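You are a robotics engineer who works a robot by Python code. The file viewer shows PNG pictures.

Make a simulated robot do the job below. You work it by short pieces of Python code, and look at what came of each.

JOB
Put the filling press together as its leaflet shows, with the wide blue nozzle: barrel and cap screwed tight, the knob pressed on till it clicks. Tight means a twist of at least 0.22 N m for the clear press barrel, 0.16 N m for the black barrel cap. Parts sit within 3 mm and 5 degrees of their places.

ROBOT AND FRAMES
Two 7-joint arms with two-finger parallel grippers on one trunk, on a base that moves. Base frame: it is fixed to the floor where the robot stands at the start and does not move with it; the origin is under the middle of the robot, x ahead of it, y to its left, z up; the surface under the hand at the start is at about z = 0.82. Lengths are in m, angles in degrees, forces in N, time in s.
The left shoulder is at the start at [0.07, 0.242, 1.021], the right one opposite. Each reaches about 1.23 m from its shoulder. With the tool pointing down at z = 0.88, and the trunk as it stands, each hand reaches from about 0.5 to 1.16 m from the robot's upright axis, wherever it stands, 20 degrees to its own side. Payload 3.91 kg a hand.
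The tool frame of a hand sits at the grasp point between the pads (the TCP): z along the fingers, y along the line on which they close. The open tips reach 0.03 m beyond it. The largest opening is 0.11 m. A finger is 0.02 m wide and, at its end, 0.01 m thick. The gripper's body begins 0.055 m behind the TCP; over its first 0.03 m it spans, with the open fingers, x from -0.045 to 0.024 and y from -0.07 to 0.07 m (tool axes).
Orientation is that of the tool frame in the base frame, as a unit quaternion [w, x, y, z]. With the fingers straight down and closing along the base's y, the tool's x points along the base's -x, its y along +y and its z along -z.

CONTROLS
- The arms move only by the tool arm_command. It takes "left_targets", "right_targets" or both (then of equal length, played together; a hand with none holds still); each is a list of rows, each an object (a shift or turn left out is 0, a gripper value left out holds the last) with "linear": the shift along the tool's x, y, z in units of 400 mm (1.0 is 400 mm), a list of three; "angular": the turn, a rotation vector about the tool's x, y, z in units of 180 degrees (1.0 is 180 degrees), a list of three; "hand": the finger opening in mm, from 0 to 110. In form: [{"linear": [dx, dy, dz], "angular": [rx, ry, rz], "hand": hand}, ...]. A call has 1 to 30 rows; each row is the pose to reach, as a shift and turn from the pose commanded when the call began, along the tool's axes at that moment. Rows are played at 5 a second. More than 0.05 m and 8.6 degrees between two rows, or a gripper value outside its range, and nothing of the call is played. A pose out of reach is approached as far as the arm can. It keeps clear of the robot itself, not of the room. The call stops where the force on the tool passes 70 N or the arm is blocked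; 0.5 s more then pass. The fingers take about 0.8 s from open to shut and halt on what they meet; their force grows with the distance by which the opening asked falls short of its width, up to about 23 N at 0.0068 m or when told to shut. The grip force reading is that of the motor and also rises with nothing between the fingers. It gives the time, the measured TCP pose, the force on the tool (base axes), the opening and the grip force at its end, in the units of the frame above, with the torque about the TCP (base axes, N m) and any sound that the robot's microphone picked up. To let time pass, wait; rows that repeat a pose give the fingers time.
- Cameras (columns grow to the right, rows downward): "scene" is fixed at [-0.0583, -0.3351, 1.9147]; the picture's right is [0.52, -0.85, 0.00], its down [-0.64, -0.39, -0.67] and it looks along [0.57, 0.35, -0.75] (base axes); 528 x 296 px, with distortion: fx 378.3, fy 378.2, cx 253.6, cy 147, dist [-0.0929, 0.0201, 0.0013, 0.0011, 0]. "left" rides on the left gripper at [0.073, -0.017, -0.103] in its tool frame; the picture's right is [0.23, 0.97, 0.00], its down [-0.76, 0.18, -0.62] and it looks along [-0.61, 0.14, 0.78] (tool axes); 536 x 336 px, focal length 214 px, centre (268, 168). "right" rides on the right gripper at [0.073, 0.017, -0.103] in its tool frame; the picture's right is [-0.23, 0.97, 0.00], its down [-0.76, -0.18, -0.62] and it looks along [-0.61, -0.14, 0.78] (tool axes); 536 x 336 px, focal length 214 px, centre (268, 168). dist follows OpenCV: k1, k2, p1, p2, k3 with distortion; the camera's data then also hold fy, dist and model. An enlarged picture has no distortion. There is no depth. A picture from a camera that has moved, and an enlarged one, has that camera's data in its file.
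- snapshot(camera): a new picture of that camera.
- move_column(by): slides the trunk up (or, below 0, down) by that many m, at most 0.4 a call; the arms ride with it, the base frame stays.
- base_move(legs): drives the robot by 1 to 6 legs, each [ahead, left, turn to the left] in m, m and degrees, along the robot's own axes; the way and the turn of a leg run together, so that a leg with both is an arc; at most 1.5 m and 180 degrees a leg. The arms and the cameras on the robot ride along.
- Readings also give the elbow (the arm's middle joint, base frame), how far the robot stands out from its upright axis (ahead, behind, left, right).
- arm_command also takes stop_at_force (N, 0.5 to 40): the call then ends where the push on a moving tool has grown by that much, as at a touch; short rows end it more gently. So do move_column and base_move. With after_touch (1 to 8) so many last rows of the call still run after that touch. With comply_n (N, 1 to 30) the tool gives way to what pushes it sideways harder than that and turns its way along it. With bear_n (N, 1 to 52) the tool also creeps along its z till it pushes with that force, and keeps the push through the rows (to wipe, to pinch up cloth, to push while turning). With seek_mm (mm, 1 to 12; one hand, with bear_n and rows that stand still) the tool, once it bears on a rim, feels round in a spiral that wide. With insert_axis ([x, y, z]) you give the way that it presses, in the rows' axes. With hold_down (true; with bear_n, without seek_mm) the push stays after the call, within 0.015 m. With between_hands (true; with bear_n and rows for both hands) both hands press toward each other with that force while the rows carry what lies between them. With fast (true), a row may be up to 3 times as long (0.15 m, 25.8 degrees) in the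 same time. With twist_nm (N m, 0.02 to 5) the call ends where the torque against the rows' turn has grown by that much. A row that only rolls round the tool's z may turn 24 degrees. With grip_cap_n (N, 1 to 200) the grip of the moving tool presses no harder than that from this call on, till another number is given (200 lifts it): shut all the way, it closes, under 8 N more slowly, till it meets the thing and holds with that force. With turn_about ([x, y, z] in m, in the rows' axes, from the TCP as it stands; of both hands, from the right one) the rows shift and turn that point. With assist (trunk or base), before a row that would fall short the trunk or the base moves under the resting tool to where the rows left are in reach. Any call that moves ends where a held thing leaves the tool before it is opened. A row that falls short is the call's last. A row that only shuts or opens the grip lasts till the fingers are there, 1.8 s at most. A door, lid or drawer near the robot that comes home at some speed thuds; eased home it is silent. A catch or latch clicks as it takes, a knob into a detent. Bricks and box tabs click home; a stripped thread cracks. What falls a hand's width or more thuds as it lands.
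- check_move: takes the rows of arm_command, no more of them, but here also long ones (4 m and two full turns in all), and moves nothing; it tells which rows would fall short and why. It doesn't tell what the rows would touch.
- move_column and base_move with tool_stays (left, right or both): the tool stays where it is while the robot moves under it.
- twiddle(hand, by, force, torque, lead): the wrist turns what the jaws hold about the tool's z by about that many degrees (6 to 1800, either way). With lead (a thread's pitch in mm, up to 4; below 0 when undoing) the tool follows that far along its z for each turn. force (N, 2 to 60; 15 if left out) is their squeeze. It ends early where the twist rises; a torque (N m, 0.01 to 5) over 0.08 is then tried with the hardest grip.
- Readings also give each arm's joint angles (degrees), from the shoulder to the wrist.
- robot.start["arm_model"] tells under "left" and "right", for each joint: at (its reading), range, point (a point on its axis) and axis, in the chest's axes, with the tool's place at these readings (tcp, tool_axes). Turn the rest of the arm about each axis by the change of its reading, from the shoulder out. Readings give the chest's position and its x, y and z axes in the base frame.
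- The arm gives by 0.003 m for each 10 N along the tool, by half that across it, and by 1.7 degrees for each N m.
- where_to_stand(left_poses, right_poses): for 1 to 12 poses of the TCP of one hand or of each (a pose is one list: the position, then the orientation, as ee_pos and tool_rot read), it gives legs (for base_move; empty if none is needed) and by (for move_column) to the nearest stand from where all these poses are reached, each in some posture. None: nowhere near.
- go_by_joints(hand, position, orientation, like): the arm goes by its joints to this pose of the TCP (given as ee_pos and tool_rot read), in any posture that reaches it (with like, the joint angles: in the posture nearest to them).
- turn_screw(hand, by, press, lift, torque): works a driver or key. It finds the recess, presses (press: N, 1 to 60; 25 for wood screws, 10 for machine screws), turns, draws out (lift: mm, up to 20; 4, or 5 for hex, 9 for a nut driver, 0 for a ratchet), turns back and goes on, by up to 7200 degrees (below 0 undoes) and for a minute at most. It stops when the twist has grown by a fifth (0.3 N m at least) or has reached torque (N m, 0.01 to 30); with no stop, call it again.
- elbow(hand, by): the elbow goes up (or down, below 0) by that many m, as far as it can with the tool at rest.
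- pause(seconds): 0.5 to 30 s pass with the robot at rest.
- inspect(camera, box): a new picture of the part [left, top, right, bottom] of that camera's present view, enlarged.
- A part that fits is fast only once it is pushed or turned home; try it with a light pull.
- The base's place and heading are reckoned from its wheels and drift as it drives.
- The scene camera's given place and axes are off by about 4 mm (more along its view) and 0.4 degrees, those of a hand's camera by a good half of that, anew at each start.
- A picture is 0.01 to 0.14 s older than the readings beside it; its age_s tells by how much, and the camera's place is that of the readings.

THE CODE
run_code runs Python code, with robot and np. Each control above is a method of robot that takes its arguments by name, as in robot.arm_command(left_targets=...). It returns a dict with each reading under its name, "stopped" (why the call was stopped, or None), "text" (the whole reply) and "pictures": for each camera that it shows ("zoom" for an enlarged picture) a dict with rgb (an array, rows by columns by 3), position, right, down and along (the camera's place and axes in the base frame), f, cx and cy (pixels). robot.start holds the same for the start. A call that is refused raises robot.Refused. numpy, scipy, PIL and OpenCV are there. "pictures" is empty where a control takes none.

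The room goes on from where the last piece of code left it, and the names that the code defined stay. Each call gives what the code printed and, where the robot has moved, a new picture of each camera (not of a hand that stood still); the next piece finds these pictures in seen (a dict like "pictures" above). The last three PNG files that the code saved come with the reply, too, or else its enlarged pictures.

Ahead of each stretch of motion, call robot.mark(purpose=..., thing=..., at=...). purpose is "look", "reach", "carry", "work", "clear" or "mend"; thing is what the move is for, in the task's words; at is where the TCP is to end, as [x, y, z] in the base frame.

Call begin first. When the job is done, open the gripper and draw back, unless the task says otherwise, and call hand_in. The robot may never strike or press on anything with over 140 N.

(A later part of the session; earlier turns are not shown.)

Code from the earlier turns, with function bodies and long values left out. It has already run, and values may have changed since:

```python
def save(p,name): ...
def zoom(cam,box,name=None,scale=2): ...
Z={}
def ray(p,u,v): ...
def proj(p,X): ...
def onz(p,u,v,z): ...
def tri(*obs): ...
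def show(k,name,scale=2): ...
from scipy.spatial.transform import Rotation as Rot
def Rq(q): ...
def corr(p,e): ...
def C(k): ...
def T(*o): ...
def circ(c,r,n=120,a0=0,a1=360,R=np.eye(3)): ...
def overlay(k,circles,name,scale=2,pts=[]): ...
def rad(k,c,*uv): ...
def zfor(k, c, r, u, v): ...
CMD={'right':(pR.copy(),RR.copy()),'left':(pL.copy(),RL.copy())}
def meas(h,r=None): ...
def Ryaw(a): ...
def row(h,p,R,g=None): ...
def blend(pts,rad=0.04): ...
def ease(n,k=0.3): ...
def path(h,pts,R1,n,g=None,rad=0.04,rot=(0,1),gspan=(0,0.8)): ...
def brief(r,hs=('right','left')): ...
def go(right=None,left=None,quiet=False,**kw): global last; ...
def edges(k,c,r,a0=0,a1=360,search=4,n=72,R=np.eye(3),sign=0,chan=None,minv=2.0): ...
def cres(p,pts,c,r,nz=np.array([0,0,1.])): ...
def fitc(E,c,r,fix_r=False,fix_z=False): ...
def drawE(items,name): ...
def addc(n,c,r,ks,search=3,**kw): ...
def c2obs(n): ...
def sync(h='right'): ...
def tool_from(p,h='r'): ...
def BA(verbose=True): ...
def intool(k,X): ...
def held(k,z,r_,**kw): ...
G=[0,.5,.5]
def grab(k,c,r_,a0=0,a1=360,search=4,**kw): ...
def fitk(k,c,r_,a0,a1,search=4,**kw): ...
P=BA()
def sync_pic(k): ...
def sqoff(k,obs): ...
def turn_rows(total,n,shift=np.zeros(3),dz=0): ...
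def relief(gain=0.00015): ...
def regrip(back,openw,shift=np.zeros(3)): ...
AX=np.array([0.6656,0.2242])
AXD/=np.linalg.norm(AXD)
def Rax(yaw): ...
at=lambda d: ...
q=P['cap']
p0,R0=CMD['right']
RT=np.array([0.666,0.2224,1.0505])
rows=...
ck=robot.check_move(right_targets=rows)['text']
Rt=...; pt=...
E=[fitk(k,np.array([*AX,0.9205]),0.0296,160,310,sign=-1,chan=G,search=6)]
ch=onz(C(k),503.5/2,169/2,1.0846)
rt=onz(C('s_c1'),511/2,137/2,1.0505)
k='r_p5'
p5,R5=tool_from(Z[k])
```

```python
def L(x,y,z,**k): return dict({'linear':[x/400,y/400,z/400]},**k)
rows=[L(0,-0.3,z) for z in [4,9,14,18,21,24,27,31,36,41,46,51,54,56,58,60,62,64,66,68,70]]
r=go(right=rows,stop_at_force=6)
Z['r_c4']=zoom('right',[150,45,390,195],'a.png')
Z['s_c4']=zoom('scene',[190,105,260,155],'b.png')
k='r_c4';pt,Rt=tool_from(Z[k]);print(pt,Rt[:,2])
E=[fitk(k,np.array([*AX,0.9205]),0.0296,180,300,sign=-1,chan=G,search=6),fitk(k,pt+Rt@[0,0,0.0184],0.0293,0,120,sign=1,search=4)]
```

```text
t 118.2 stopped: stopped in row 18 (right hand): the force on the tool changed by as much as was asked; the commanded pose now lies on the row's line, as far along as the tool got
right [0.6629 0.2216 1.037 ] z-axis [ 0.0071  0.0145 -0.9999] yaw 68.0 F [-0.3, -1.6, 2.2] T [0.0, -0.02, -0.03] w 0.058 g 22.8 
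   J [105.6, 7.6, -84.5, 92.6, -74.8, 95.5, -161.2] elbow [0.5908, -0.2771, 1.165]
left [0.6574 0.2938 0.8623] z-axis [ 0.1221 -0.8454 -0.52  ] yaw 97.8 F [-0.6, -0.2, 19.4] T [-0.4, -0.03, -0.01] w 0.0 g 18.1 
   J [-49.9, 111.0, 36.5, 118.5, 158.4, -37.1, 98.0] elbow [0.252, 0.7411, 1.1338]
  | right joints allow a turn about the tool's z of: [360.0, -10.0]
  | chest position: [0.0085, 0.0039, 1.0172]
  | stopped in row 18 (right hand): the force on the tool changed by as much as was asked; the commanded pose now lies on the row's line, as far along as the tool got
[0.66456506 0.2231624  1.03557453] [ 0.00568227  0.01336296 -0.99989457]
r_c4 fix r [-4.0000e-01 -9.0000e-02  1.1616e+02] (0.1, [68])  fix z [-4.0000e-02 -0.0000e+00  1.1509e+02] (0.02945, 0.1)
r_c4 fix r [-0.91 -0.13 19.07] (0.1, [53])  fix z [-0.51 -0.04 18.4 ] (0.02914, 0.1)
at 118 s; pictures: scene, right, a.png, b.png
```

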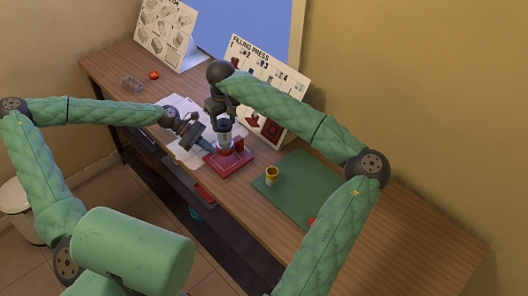

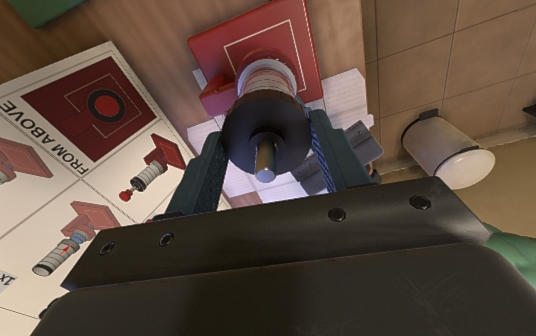

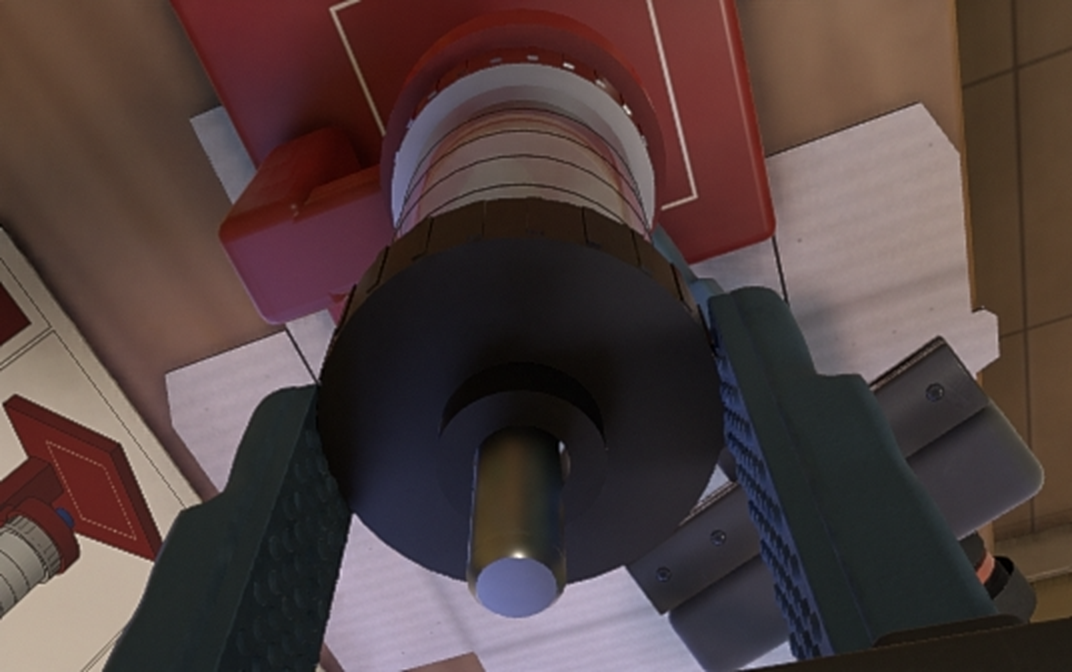

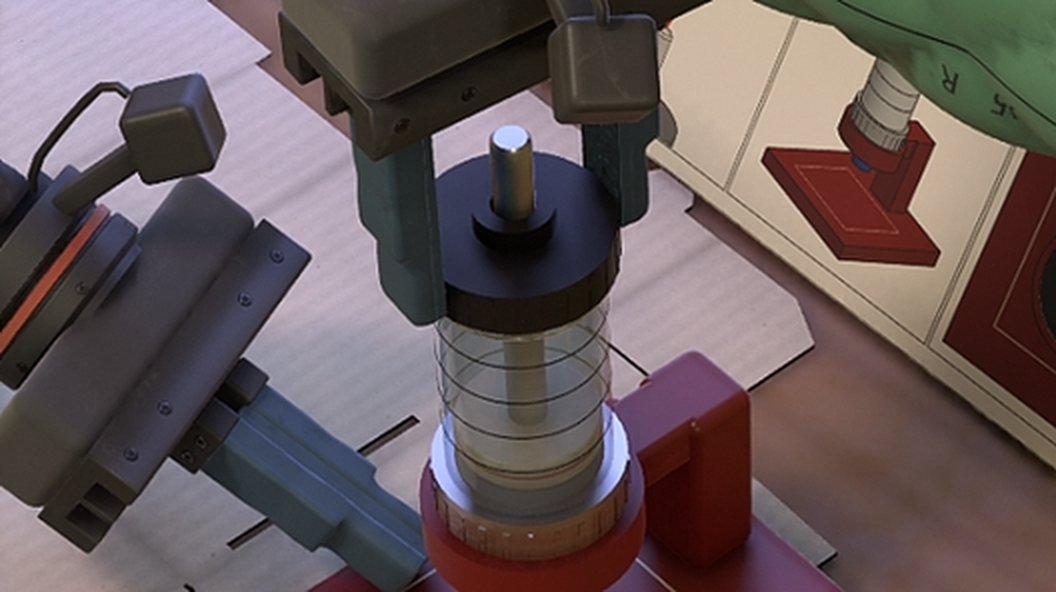

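```python
robot.mark(purpose="work",thing="screw the black barrel cap on",at=[0.665,0.223,1.027])
r=go(right=turn_rows(325,25,relief()),bear_n=3,twist_nm=0.13,grip_cap_n=13,turn_about=[-0.0003,0,0])
Z['r_c5']=zoom('right',[150,45,390,195],'a.png')
Z['s_c5']=zoom('scene',[190,105,260,155],'b.png')
def colfit(k):
    pt,Rt=tool_from(Z[k]); a=np.degrees(np.arctan2(*(np.array(Z[k]['position'])-pt)[1::-1])); print(np.round(pt,4),np.round(Rt[:,2],4))
    return [fitk(k,pt+Rt@[0,0,pt[2]-0.9205],0.0296,a-65,a+65,sign=-1,chan=G,search=5),fitk(k,pt+Rt@[0,0,0.0184],0.0292,a+110,a+250,sign=1,search=7)]
E=colfit('r_c5')
```

```text
t 123.5 stopped: None
right [0.6634 0.2223 1.0342] z-axis [ 0.0062  0.0078 -0.9999] yaw 102.8 F [1.4, -3.0, 2.0] T [-0.02, 0.04, 0.01] w 0.0585 g 13.9 
   J [135.4, 0.9, -119.7, 92.6, -42.0, 67.2, 146.6] elbow [0.4647, -0.2172, 1.3904]
left [0.6572 0.294  0.8623] z-axis [ 0.1228 -0.8464 -0.5182] yaw 97.6 F [-0.8, 0.6, 18.8] T [-0.39, -0.07, 0.0] w 0.0 g 17.7 
   J [-50.1, 111.0, 36.5, 118.4, 158.5, -37.1, 97.9] elbow [0.2566, 0.7362, 1.1346]
  | right joints allow a turn about the tool's z of: [50.0, -330.0]
  | chest position: [0.0071, 0.0042, 1.0163]
[0.664  0.2233 1.0336] [ 0.0059  0.0096 -0.9999]
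r_c5 fix r [-9.200e-01  4.000e-02  1.137e+02] (0.17, [68])  fix z [-7.3000e-01  8.0000e-02  1.1313e+02] (0.02952, 0.17)
r_c5 fix r [-1.12 -0.32 19.04] (0.1, [54])  fix z [-0.74 -0.22 18.41] (0.02905, 0.1)
at 124 s; pictures: scene, right, a.png, b.png
```

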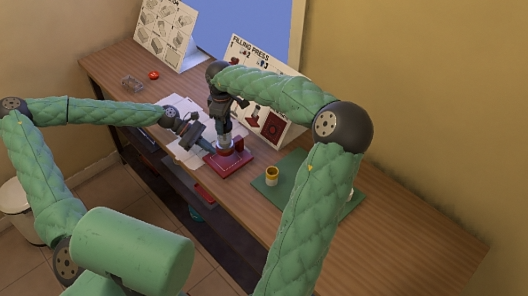

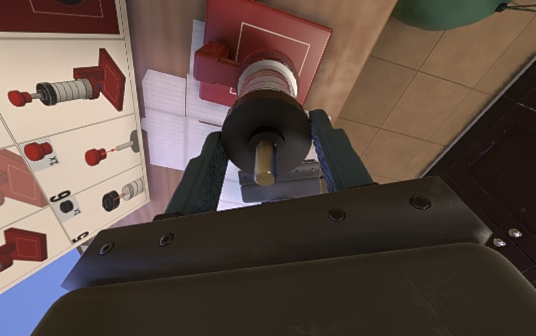

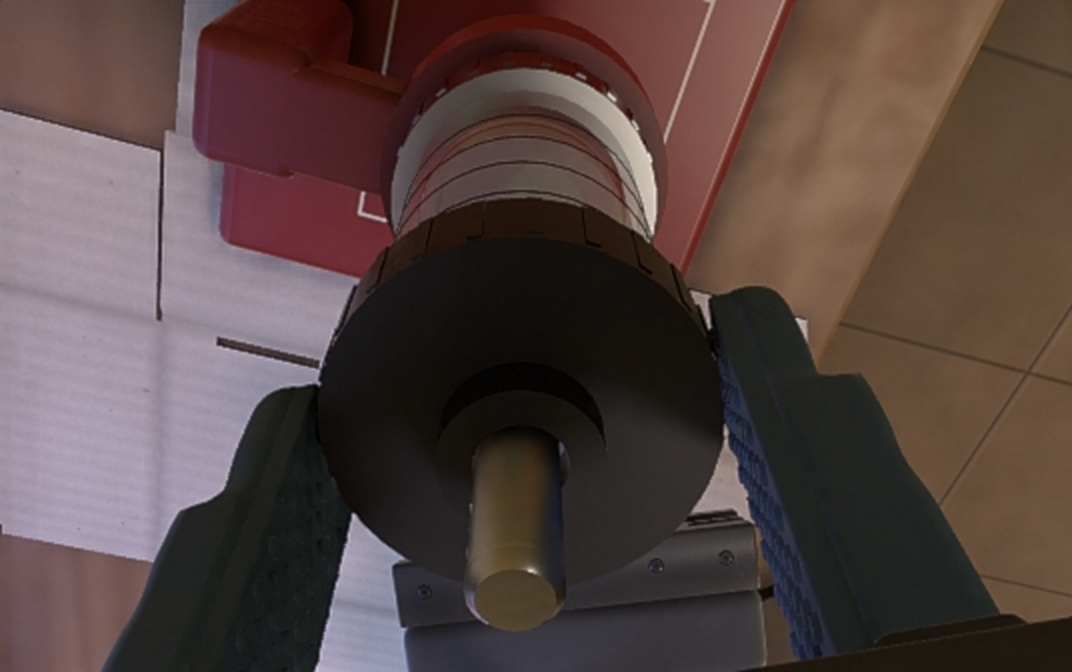

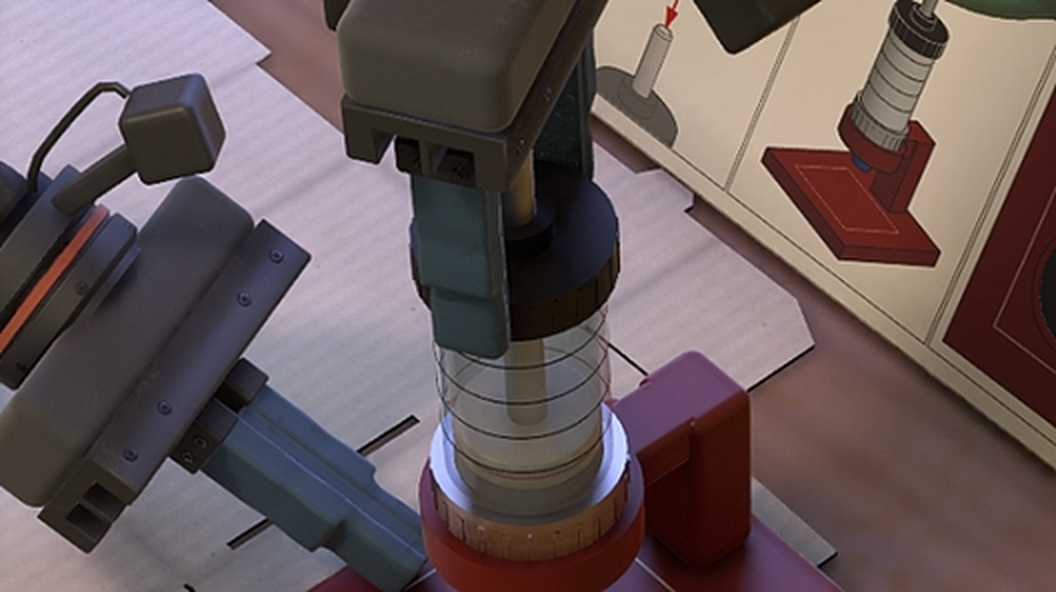

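```python
r=regrip(300,70,[-0.0004,0,-0.0006])
Z['r_c6']=zoom('right',[150,45,390,195]);E=colfit('r_c6')
if not r['stopped']:
    r=go(right=[{'hand':0}],quiet=True)
    r=go(right=turn_rows(300,28,relief()),bear_n=3,twist_nm=0.13)
Z['r_c7']=zoom('right',[150,45,390,195],'a.png');E=colfit('r_c7')
Z['s_c7']=zoom('scene',[190,105,260,155],'b.png')
```

```text
t 127.2 stopped: None
right [0.6634 0.2226 1.0344] z-axis [ 0.0056  0.013  -0.9999] yaw 43.2 F [1.2, -0.3, 0.7] T [-0.01, 0.0, 0.01] w 0.0705 g 0.1 
   J [103.8, 7.4, -82.7, 92.7, -76.5, 97.1, -136.0] elbow [0.5929, -0.2761, 1.1529]
left [0.6574 0.2939 0.8623] z-axis [ 0.1228 -0.8464 -0.5182] yaw 97.6 F [0.1, -0.2, 19.2] T [-0.44, -0.07, 0.0] w 0.0 g 17.9 
   J [-49.9, 110.9, 36.5, 118.5, 158.4, -37.1, 98.0] elbow [0.2525, 0.7401, 1.135]
  | right joints allow a turn about the tool's z of: [350.0, -30.0]
  | chest position: [0.0077, 0.0037, 1.0171]
[0.6642 0.2234 1.0336] [ 0.0043  0.014  -0.9999]
r_c6 fix r [-5.0000e-02 -3.7000e-01  1.1279e+02] (0.09, [70])  fix z [ -0.16  -0.39 113.12] (0.02965, 0.09)
r_c6 fix r [-0.45 -0.43 18.96] (0.09, [59])  fix z [-0.1  -0.35 18.4 ] (0.02906, 0.09)
t 134.4 stopped: None
right [0.6653 0.2221 1.0316] z-axis [ 0.0071  0.0122 -0.9999] yaw 103.1 F [3.8, 0.5, 3.2] T [-0.02, -0.04, 0.08] w 0.0587 g 11.9 
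   J [128.8, 4.1, -112.1, 92.9, -51.0, 72.4, 152.3] elbow [0.4984, -0.2477, 1.3458]
left [0.6573 0.2939 0.8623] z-axis [ 0.1228 -0.8464 -0.5182] yaw 97.6 F [-0.1, 0.7, 21.1] T [-0.39, -0.13, 0.0] w 0.0 g 17.6 
   J [-50.0, 111.0, 36.5, 118.5, 158.4, -37.0, 98.0] elbow [0.2546, 0.7395, 1.1292]
  | right joints allow a turn about the tool's z of: [50.0, -330.0]
  | chest position: [0.0075, 0.0041, 1.0168]
[0.6644 0.2226 1.0309] [ 0.008   0.0121 -0.9999]
r_c7 fix r [ -0.75   0.21 110.38] (0.13, [68])  fix z [ -0.77   0.2  110.42] (0.02961, 0.13)
r_c7 fix r [-1.21 -0.37 19.13] (0.11, [53])  fix z [-0.78 -0.26 18.41] (0.02903, 0.11)
at 134 s; pictures: scene, a.png, b.png
```

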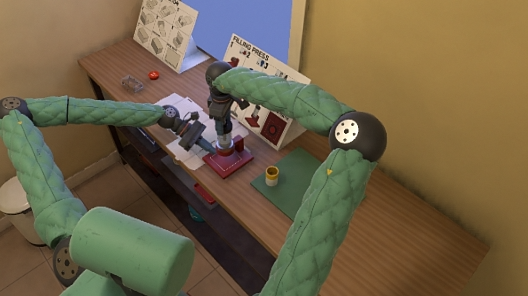

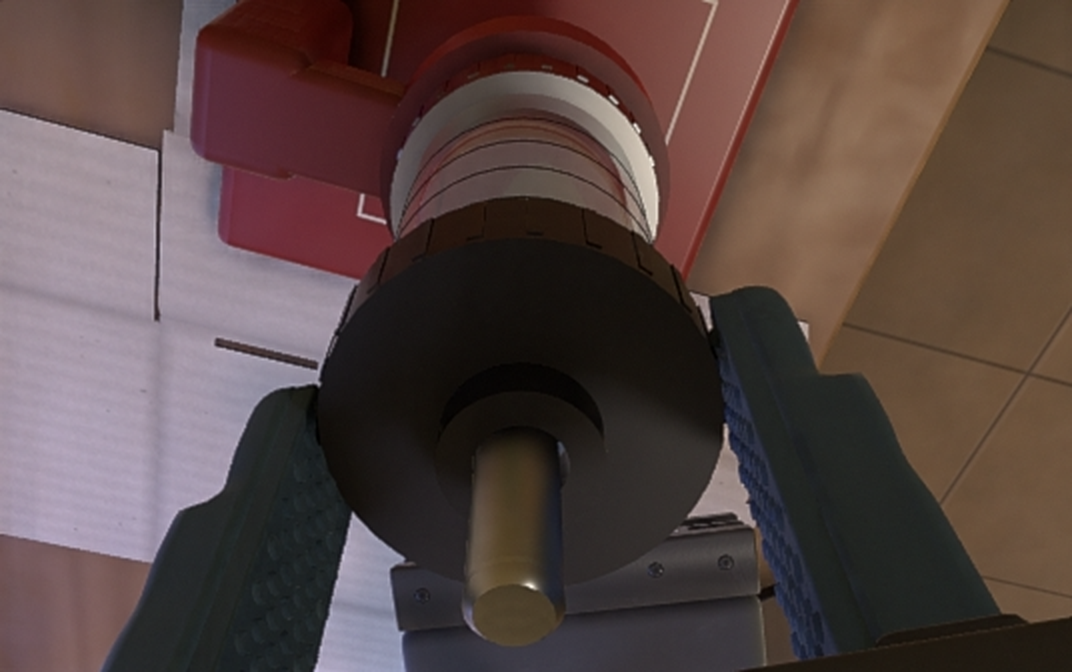

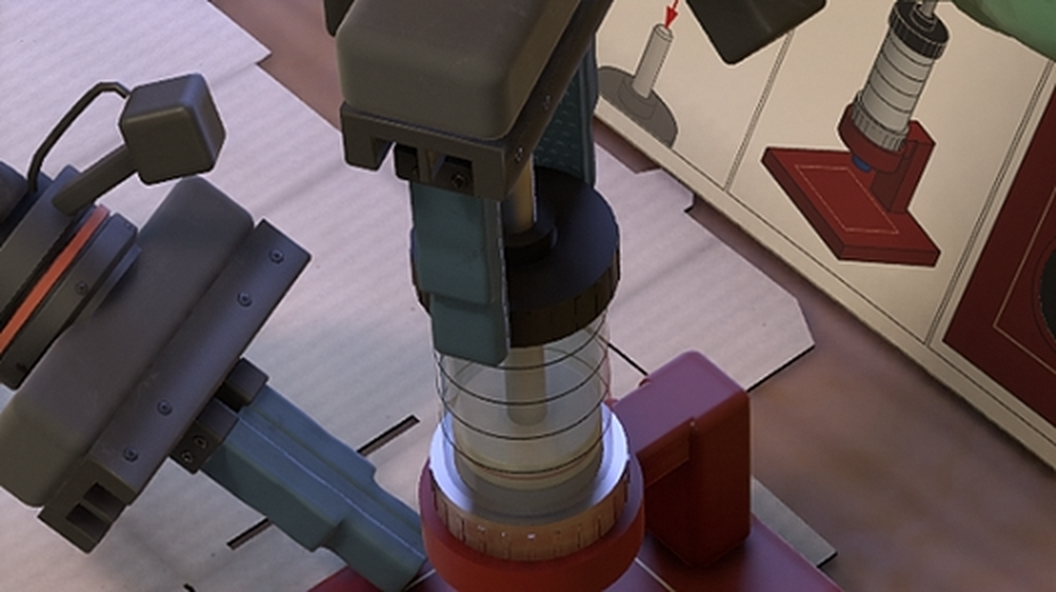

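```python
r=regrip(295,70,[-0.0004,-0.0003,-0.0006])
if not r['stopped']:
    r=go(right=[{'hand':0}],quiet=True)
    r=go(right=turn_rows(295,30,relief()),bear_n=3,twist_nm=0.12)
Z['r_c8']=zoom('right',[150,45,390,195],'a.png');E=colfit('r_c8')
Z['s_c8']=zoom('scene',[190,105,260,155],'b.png')
```

```text
t 138.9 stopped: None
right [0.6626 0.2226 1.0318] z-axis [ 0.0087  0.0115 -0.9999] yaw 38.1 F [-0.3, -0.2, -0.4] T [0.01, -0.02, -0.02] w 0.0696 g 0.1 
   J [101.6, 7.0, -80.4, 93.0, -78.6, 99.3, -130.2] elbow [0.6031, -0.2752, 1.1314]
left [0.6573 0.2938 0.8623] z-axis [ 0.1228 -0.8464 -0.5182] yaw 97.6 F [0.6, -1.0, 19.3] T [-0.41, -0.11, -0.02] w 0.0 g 18.0 
   J [-49.9, 111.0, 36.5, 118.5, 158.4, -37.0, 98.0] elbow [0.2538, 0.7365, 1.1325]
  | right joints allow a turn about the tool's z of: [340.0, -40.0]
  | chest position: [0.008, 0.0038, 1.0167]
t 146.4 stopped: None
right [0.6644 0.2233 1.0287] z-axis [ 0.0065  0.005  -1.    ] yaw 103.1 F [0.1, -3.3, 3.6] T [0.0, 0.07, 0.06] w 0.0587 g 11.2 
   J [123.1, 5.7, -105.7, 92.8, -57.5, 77.7, 156.1] elbow [0.5275, -0.2614, 1.3065]
left [0.6572 0.2939 0.8622] z-axis [ 0.1246 -0.8451 -0.5199] yaw 97.6 F [0.7, -0.4, 18.3] T [-0.4, -0.06, -0.04] w 0.0 g 18.5 
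   J [-50.0, 111.0, 36.5, 118.4, 158.5, -37.1, 97.9] elbow [0.2521, 0.7382, 1.1342]
  | right joints allow a turn about the tool's z of: [50.0, -330.0]
  | chest position: [0.0065, 0.0026, 1.0176]
[0.664  0.2237 1.0277] [ 0.0073  0.0054 -1.    ]
r_c8 fix r [-1.1700e+00  4.0000e-02  1.0738e+02] (0.11, [68])  fix z [-1.1100e+00  5.0000e-02  1.0722e+02] (0.02958, 0.11)
r_c8 fix r [-1.01 -0.28 18.39] (0.14, [54])  fix z [-1.02 -0.29 18.41] (0.0292, 0.14)
at 146 s; pictures: scene, right, a.png, b.png
```

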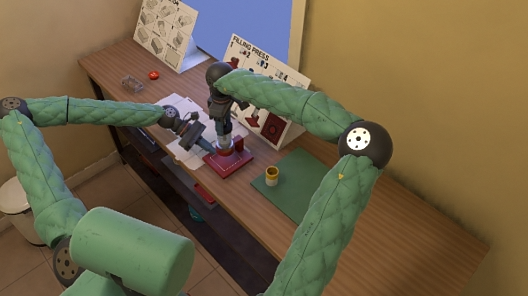

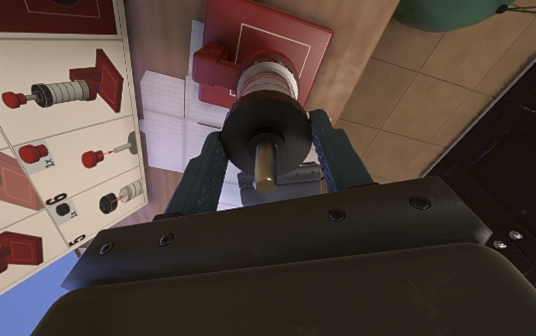

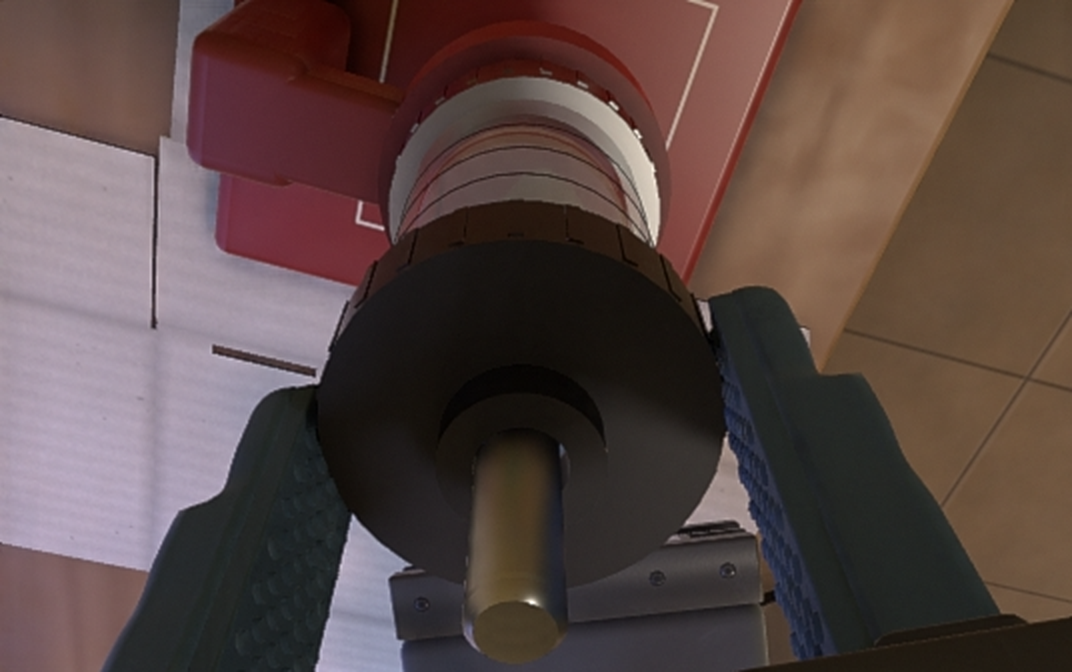

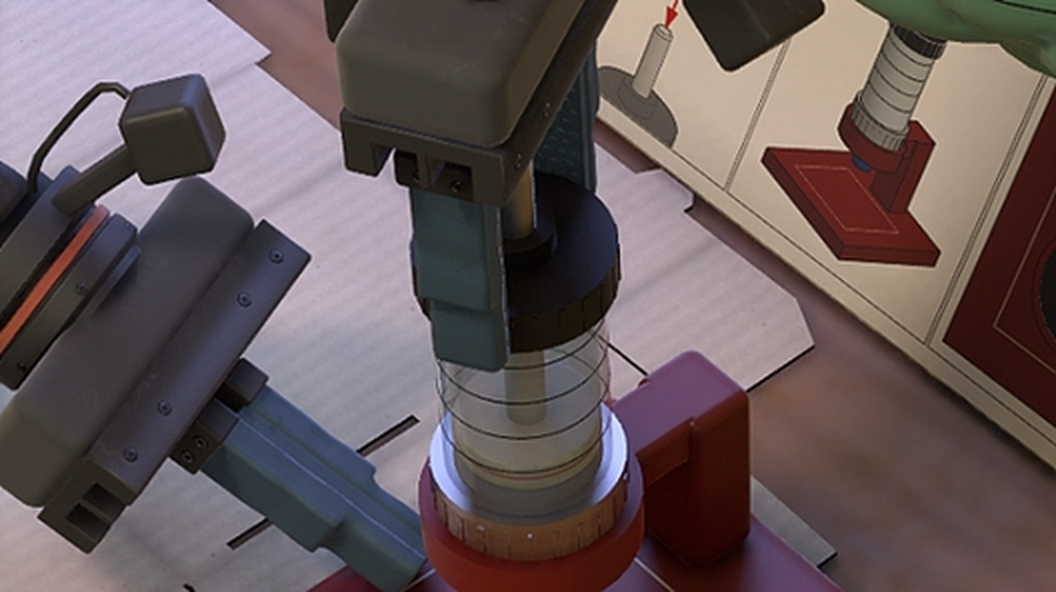

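```python
r=regrip(230,70,[-0.0006,0,-0.0006])
if not r['stopped']:
    r=go(right=[{'hand':0}],quiet=True)
    r=go(right=turn_rows(225,30,relief()),bear_n=3,twist_nm=0.12)
Z['r_c9']=zoom('right',[150,45,390,195],'a.png');E=colfit('r_c9')
Z['s_c9']=zoom('scene',[190,105,260,155],'b.png')
Z['l_c9']=zoom('left',[170,0,370,125],'c.png')
```

```text
t 149.8 stopped: None
right [0.6644 0.2237 1.0284] z-axis [ 0.0076  0.0147 -0.9999] yaw -26.6 F [1.0, -0.1, 0.8] T [0.05, 0.01, 0.0] w 0.0696 g 0.1 
   J [102.8, 7.3, -82.1, 93.0, -77.5, 97.6, -65.9] elbow [0.5961, -0.2763, 1.1425]
left [0.6574 0.2939 0.8623] z-axis [ 0.1246 -0.8451 -0.5199] yaw 97.6 F [0.5, 0.0, 19.4] T [-0.43, -0.05, 0.0] w 0.0 g 17.5 
   J [-49.8, 110.9, 36.5, 118.5, 158.4, -37.1, 98.1] elbow [0.2544, 0.7395, 1.1305]
  | right joints allow a turn about the tool's z of: [280.0, -100.0]
  | chest position: [0.0066, 0.0042, 1.0164]
t 155.5 stopped: stopped in row 21 (right hand): the torque grew by the amount asked; the commanded pose is now the measured one
right [0.6641 0.2225 1.0275] z-axis [-9.e-04  1.e-02 -1.e+00] yaw -169.2 F [-1.4, -2.1, 1.1] T [-0.01, 0.01, -0.12] w 0.0574 g 11.4 
   J [111.4, 7.6, -92.3, 92.9, -69.1, 88.7, 73.9] elbow [0.5738, -0.2748, 1.2138]
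left [0.6574 0.2938 0.8623] z-axis [ 0.1246 -0.8451 -0.5199] yaw 97.6 F [-1.4, 0.8, 19.4] T [-0.41, -0.07, -0.04] w 0.0 g 18.8 
   J [-49.9, 111.0, 36.5, 118.5, 158.4, -37.1, 98.0] elbow [0.2544, 0.7395, 1.1305]
  | right joints allow a turn about the tool's z of: [130.0, -240.0]
  | chest position: [0.0064, 0.0038, 1.0164]
  | stopped in row 21 (right hand): the torque grew by the amount asked; the commanded pose is now the measured one
[0.6638 0.2239 1.0255] [ 0.0022  0.01   -0.9999]
r_c9 fix r [  0.55  -0.16 104.18] (0.1, [72])  fix z [  0.27  -0.23 104.97] (0.02972, 0.1)
r_c9 fix r [ 0.63 -0.17 16.55] (0.12, [22])  fix z [-0.5  -0.45 18.4 ] (0.02966, 0.12)
at 155 s; pictures: scene, right, a.png, b.png, c.png
```

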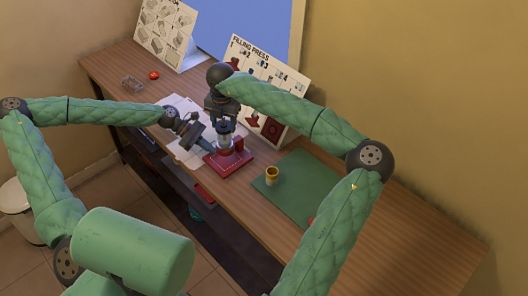

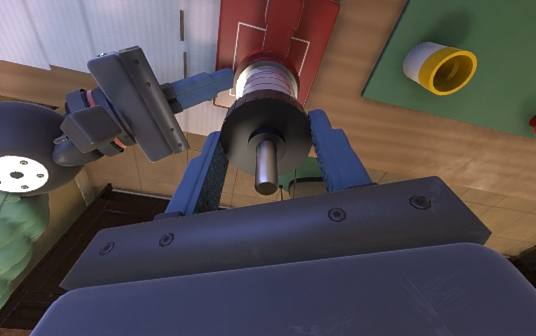

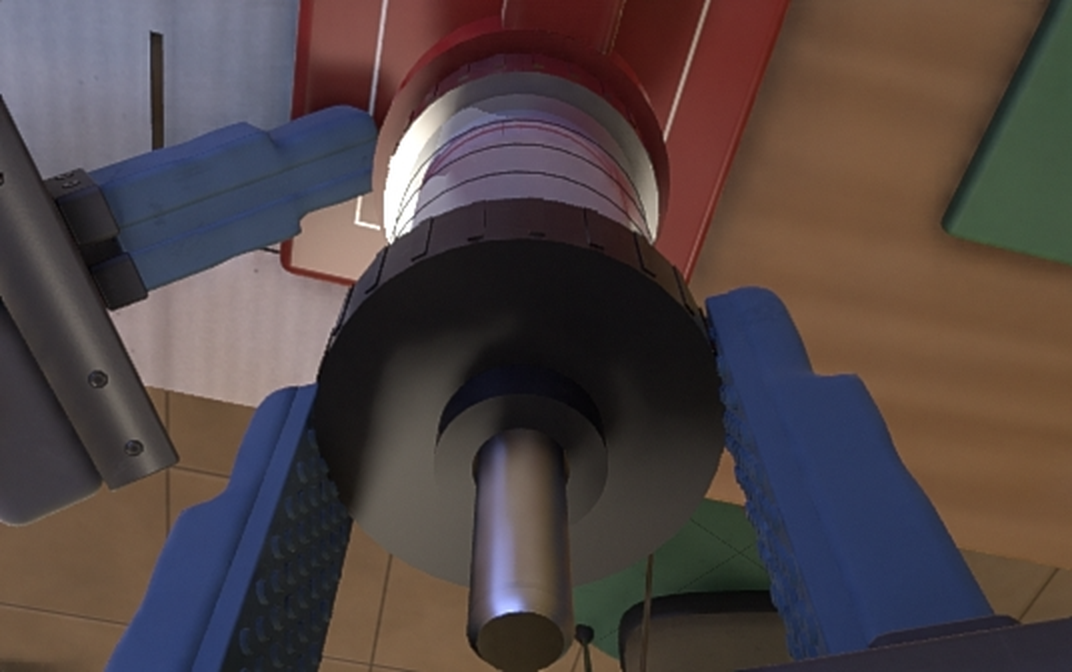

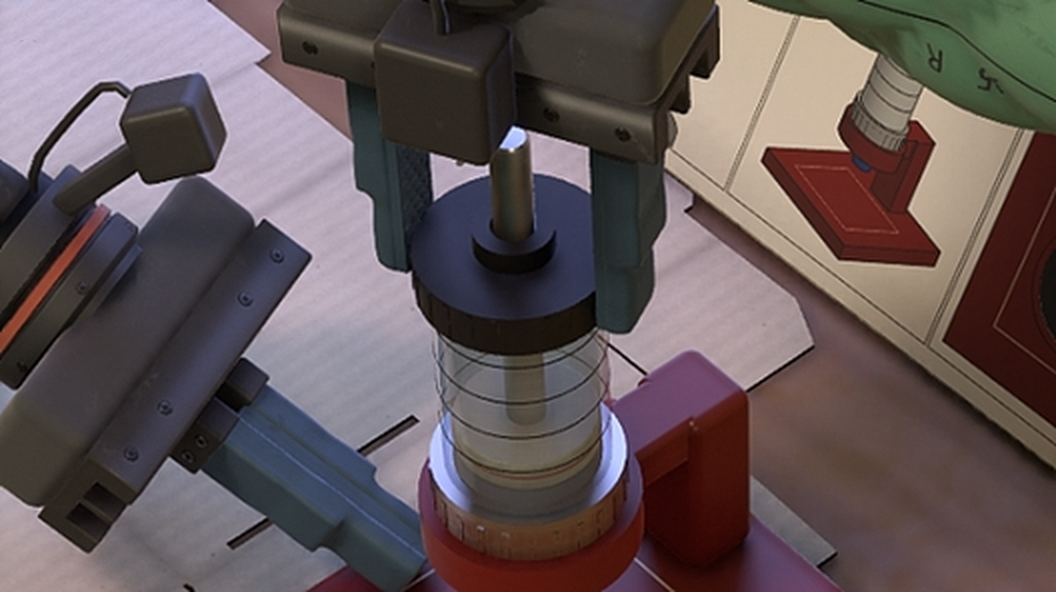

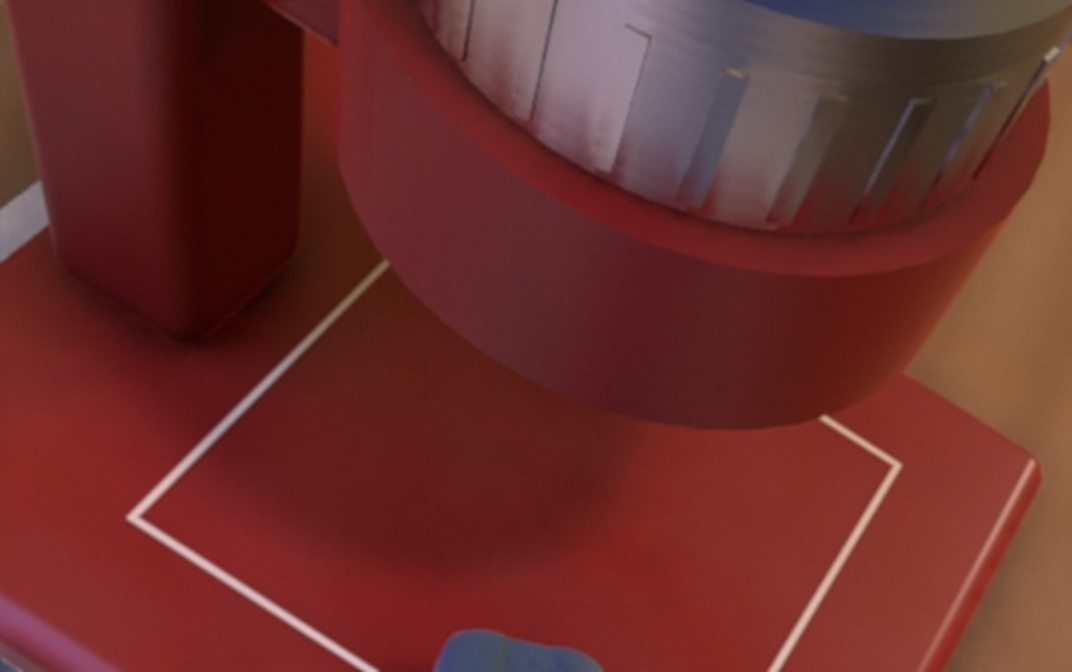

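```python
rows=[{'hand':0}]+turn_rows(7,6); rows+=[rows[-1]]*2
r=go(right=rows,grip_cap_n=20,twist_nm=0.48)
Z['r_c10']=zoom('right',[150,45,390,195],'a.png')
Z['l_c10']=zoom('left',[170,0,370,125],'c.png')
```

```text
t 157.3 stopped: None
right [0.6642 0.2224 1.0275] z-axis [-0.0025  0.0119 -0.9999] yaw -175.4 F [-2.1, 2.0, 0.5] T [0.01, -0.01, 0.23] w 0.0573 g 18.0 
   J [111.9, 7.7, -92.9, 92.9, -68.6, 88.1, 79.8] elbow [0.5733, -0.2804, 1.2143]
left [0.6573 0.294  0.8623] z-axis [ 0.124  -0.8456 -0.5192] yaw 97.5 F [-0.1, -0.3, 19.5] T [-0.39, -0.05, 0.0] w 0.0 g 18.1 
   J [-49.9, 111.0, 36.5, 118.5, 158.4, -37.1, 98.0] elbow [0.2544, 0.7395, 1.1305]
  | right joints allow a turn about the tool's z of: [130.0, -250.0]
  | chest position: [0.0061, 0.0042, 1.0164]
at 157 s; pictures: scene, right, a.png, c.png
```

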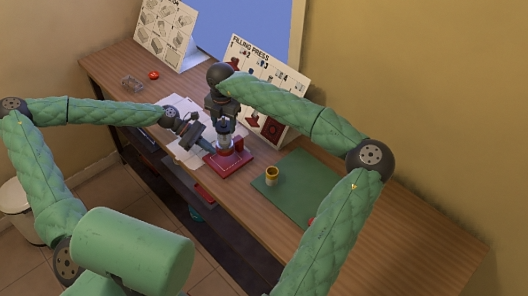

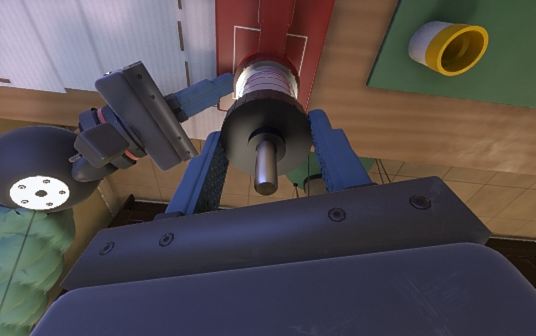

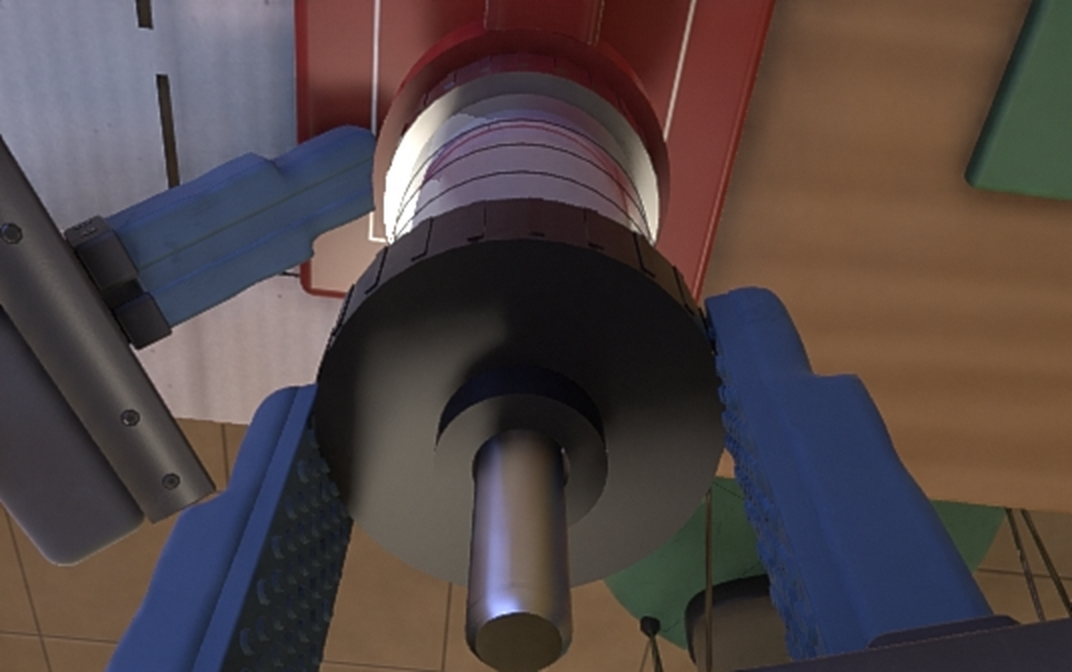

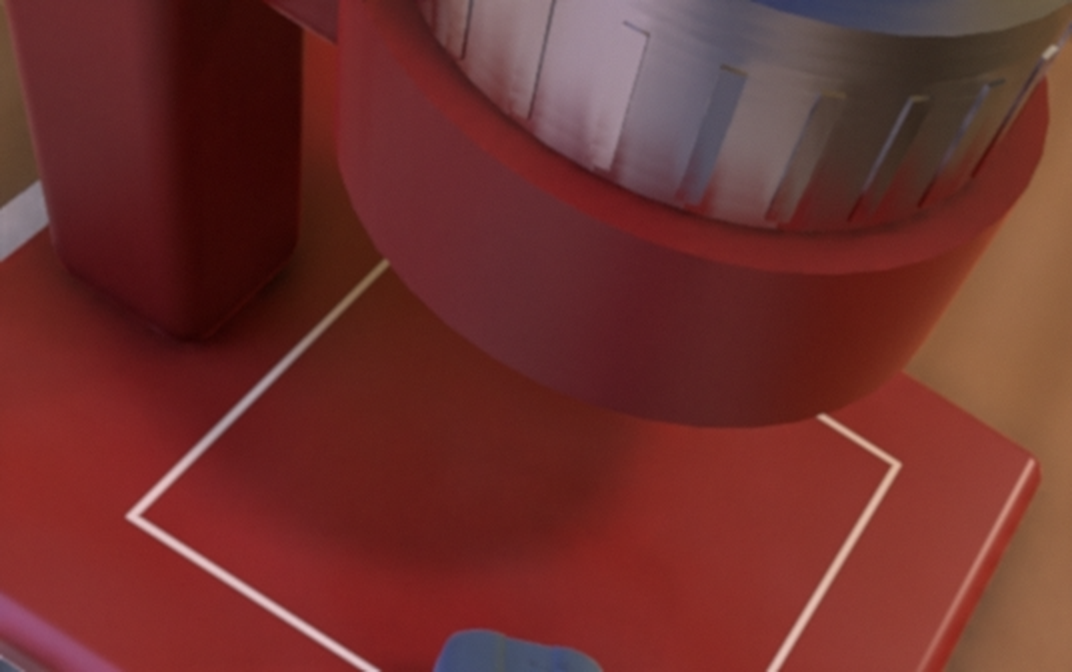

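```python
rows=turn_rows(3,2); rows+=[rows[-1]]*2
r=go(right=rows)
if r['right_wrist_torque'][2]>0.205:
    robot.mark(purpose="clear",thing="black barrel cap",at=[0.664,0.222,1.11])
    r=go(right=[{'hand':72}],grip_cap_n=200,quiet=True)
    Z['r_c11']=zoom('right',[150,60,390,210]);E=colfit('r_c11')
    pt,Rt=tool_from(Z['r_c11']); CMD['right']=((pt+meas('right')[0])/2,Rot.from_matrix([Rt,meas('right')[1]]).mean().as_matrix())
    p0,R0=CMD['right']; q=P['knob']
    robot.mark(purpose="reach",thing="red knob",at=[float(q[0]),float(q[1]),0.867])
    rows=path('right',[[*p0[:2],1.135],[q[0],q[1],1.0],[q[0],q[1],0.905]],Ryaw(-175),19,g=58,rad=[0.045,0.08],gspan=(0.3,0.9))
    ck=robot.check_move(right_targets=rows)['text'];print(ck)
    print([np.round(p0+R0@np.array(w['linear'])*0.4,3) for w in rows[:8]])
```

```text
t 158.2 stopped: None
right [0.6642 0.2225 1.0274] z-axis [-2.000e-04  1.400e-02 -9.999e-01] yaw -178.3 F [0.0, -1.7, 1.2] T [0.01, -0.01, 0.24] w 0.0573 g 17.9 
   J [112.1, 7.7, -93.2, 92.9, -68.4, 87.9, 82.7] elbow [0.5724, -0.2729, 1.2182]
left [0.6574 0.2938 0.8623] z-axis [ 0.1208 -0.8456 -0.5199] yaw 97.5 F [-0.1, -1.0, 20.8] T [-0.36, -0.03, -0.02] w 0.0 g 18.4 
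   J [-49.9, 111.0, 36.5, 118.5, 158.4, -37.1, 98.1] elbow [0.2544, 0.7395, 1.1305]
  | right joints allow a turn about the tool's z of: [120.0, -250.0]
  | chest position: [0.0062, 0.0039, 1.0164]
[0.6655 0.2248 1.0256] [-2.000e-04  1.370e-02 -9.999e-01]
r_c11 fix r [  0.43   0.6  103.73] (0.1, [59])  fix z [-6.0000e-02  4.8000e-01  1.0513e+02] (0.0298, 0.1)
r_c11 fix r [ 3.33  0.6  12.59] (0.06, [14])  fix z [-0.16 -0.27 18.4 ] (0.0307, 0.06)
every row is in reach
[array([0.665, 0.224, 1.031]), array([0.665, 0.224, 1.047]), array([0.665, 0.224, 1.072]), array([0.664, 0.223, 1.105]), array([0.659, 0.196, 1.124]), array([0.651, 0.159, 1.113]), array([0.643, 0.122, 1.1  ]), array([0.635, 0.085, 1.088])]
at 159 s; pictures: scene, right, 218_zoom.png
```

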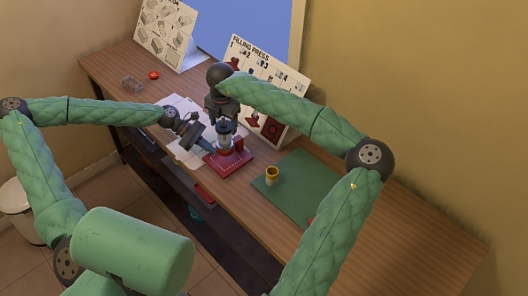

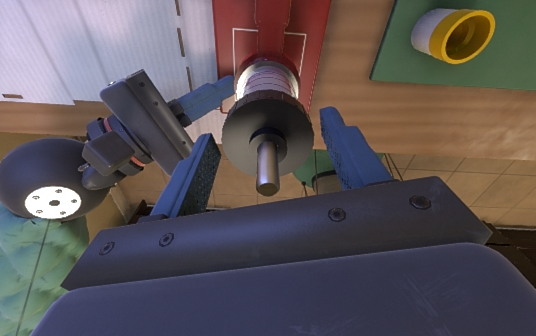

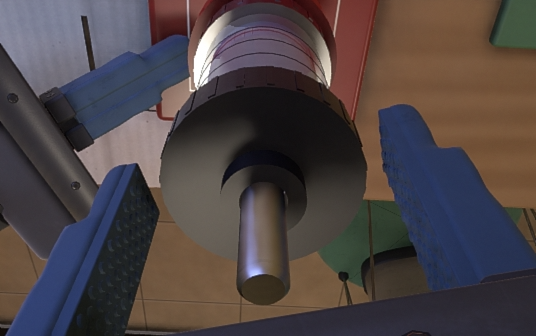

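```python
r=go(right=rows)
Z['r_k1']=zoom('right',[170,45,370,170],'a.png')
Z['s_k1']=zoom('scene',[190,105,260,155],'b.png')
Z['s_k1b']=zoom('scene',[285,195,345,240],'c.png')
k='r_k1';pt,Rt=tool_from(Z[k]);print(pt,Rt[:,2])
E=[fitk(k,q-[0,0,0.003],0.019,100,280,sign=-1,chan=[1,-1,0],search=12)]
print('rod top',onz(C('s_k1'),511/2,137/2,1.0505))
```

```text
t 163.1 stopped: None
right [ 0.578  -0.1766  0.9064] z-axis [ 0.0021 -0.0019 -1.    ] yaw -175.1 F [-0.9, -1.1, -0.2] T [-0.02, 0.02, -0.01] w 0.0574 g 0.0 
   J [106.2, 53.1, -97.7, 129.6, -79.6, 87.8, 70.7] elbow [0.4144, -0.6538, 1.1118]
left [0.6569 0.2935 0.8623] z-axis [ 0.1234 -0.8446 -0.521 ] yaw 97.7 F [0.7, -0.3, 20.4] T [-0.38, -0.06, 0.02] w 0.0 g 17.8 
   J [-50.2, 110.7, 36.5, 118.3, 158.5, -37.3, 97.7] elbow [0.2508, 0.7405, 1.1285]
  | right joints allow a turn about the tool's z of: [100.0, -240.0]
  | chest position: [0.0065, -0.0002, 1.0164]
[ 0.57712663 -0.1756403   0.90536135] [ 3.13341273e-03 -6.29227711e-04 -9.99994893e-01]
r_k1 fix r [-0.34 -1.52 54.88] (0.09, [72])  fix z [ 0.52 -1.29 52.99] (0.01877, 0.09)
rod top [0.6662497  0.22248588 1.0505    ]
at 163 s; pictures: scene, right, a.png, b.png, c.png
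```

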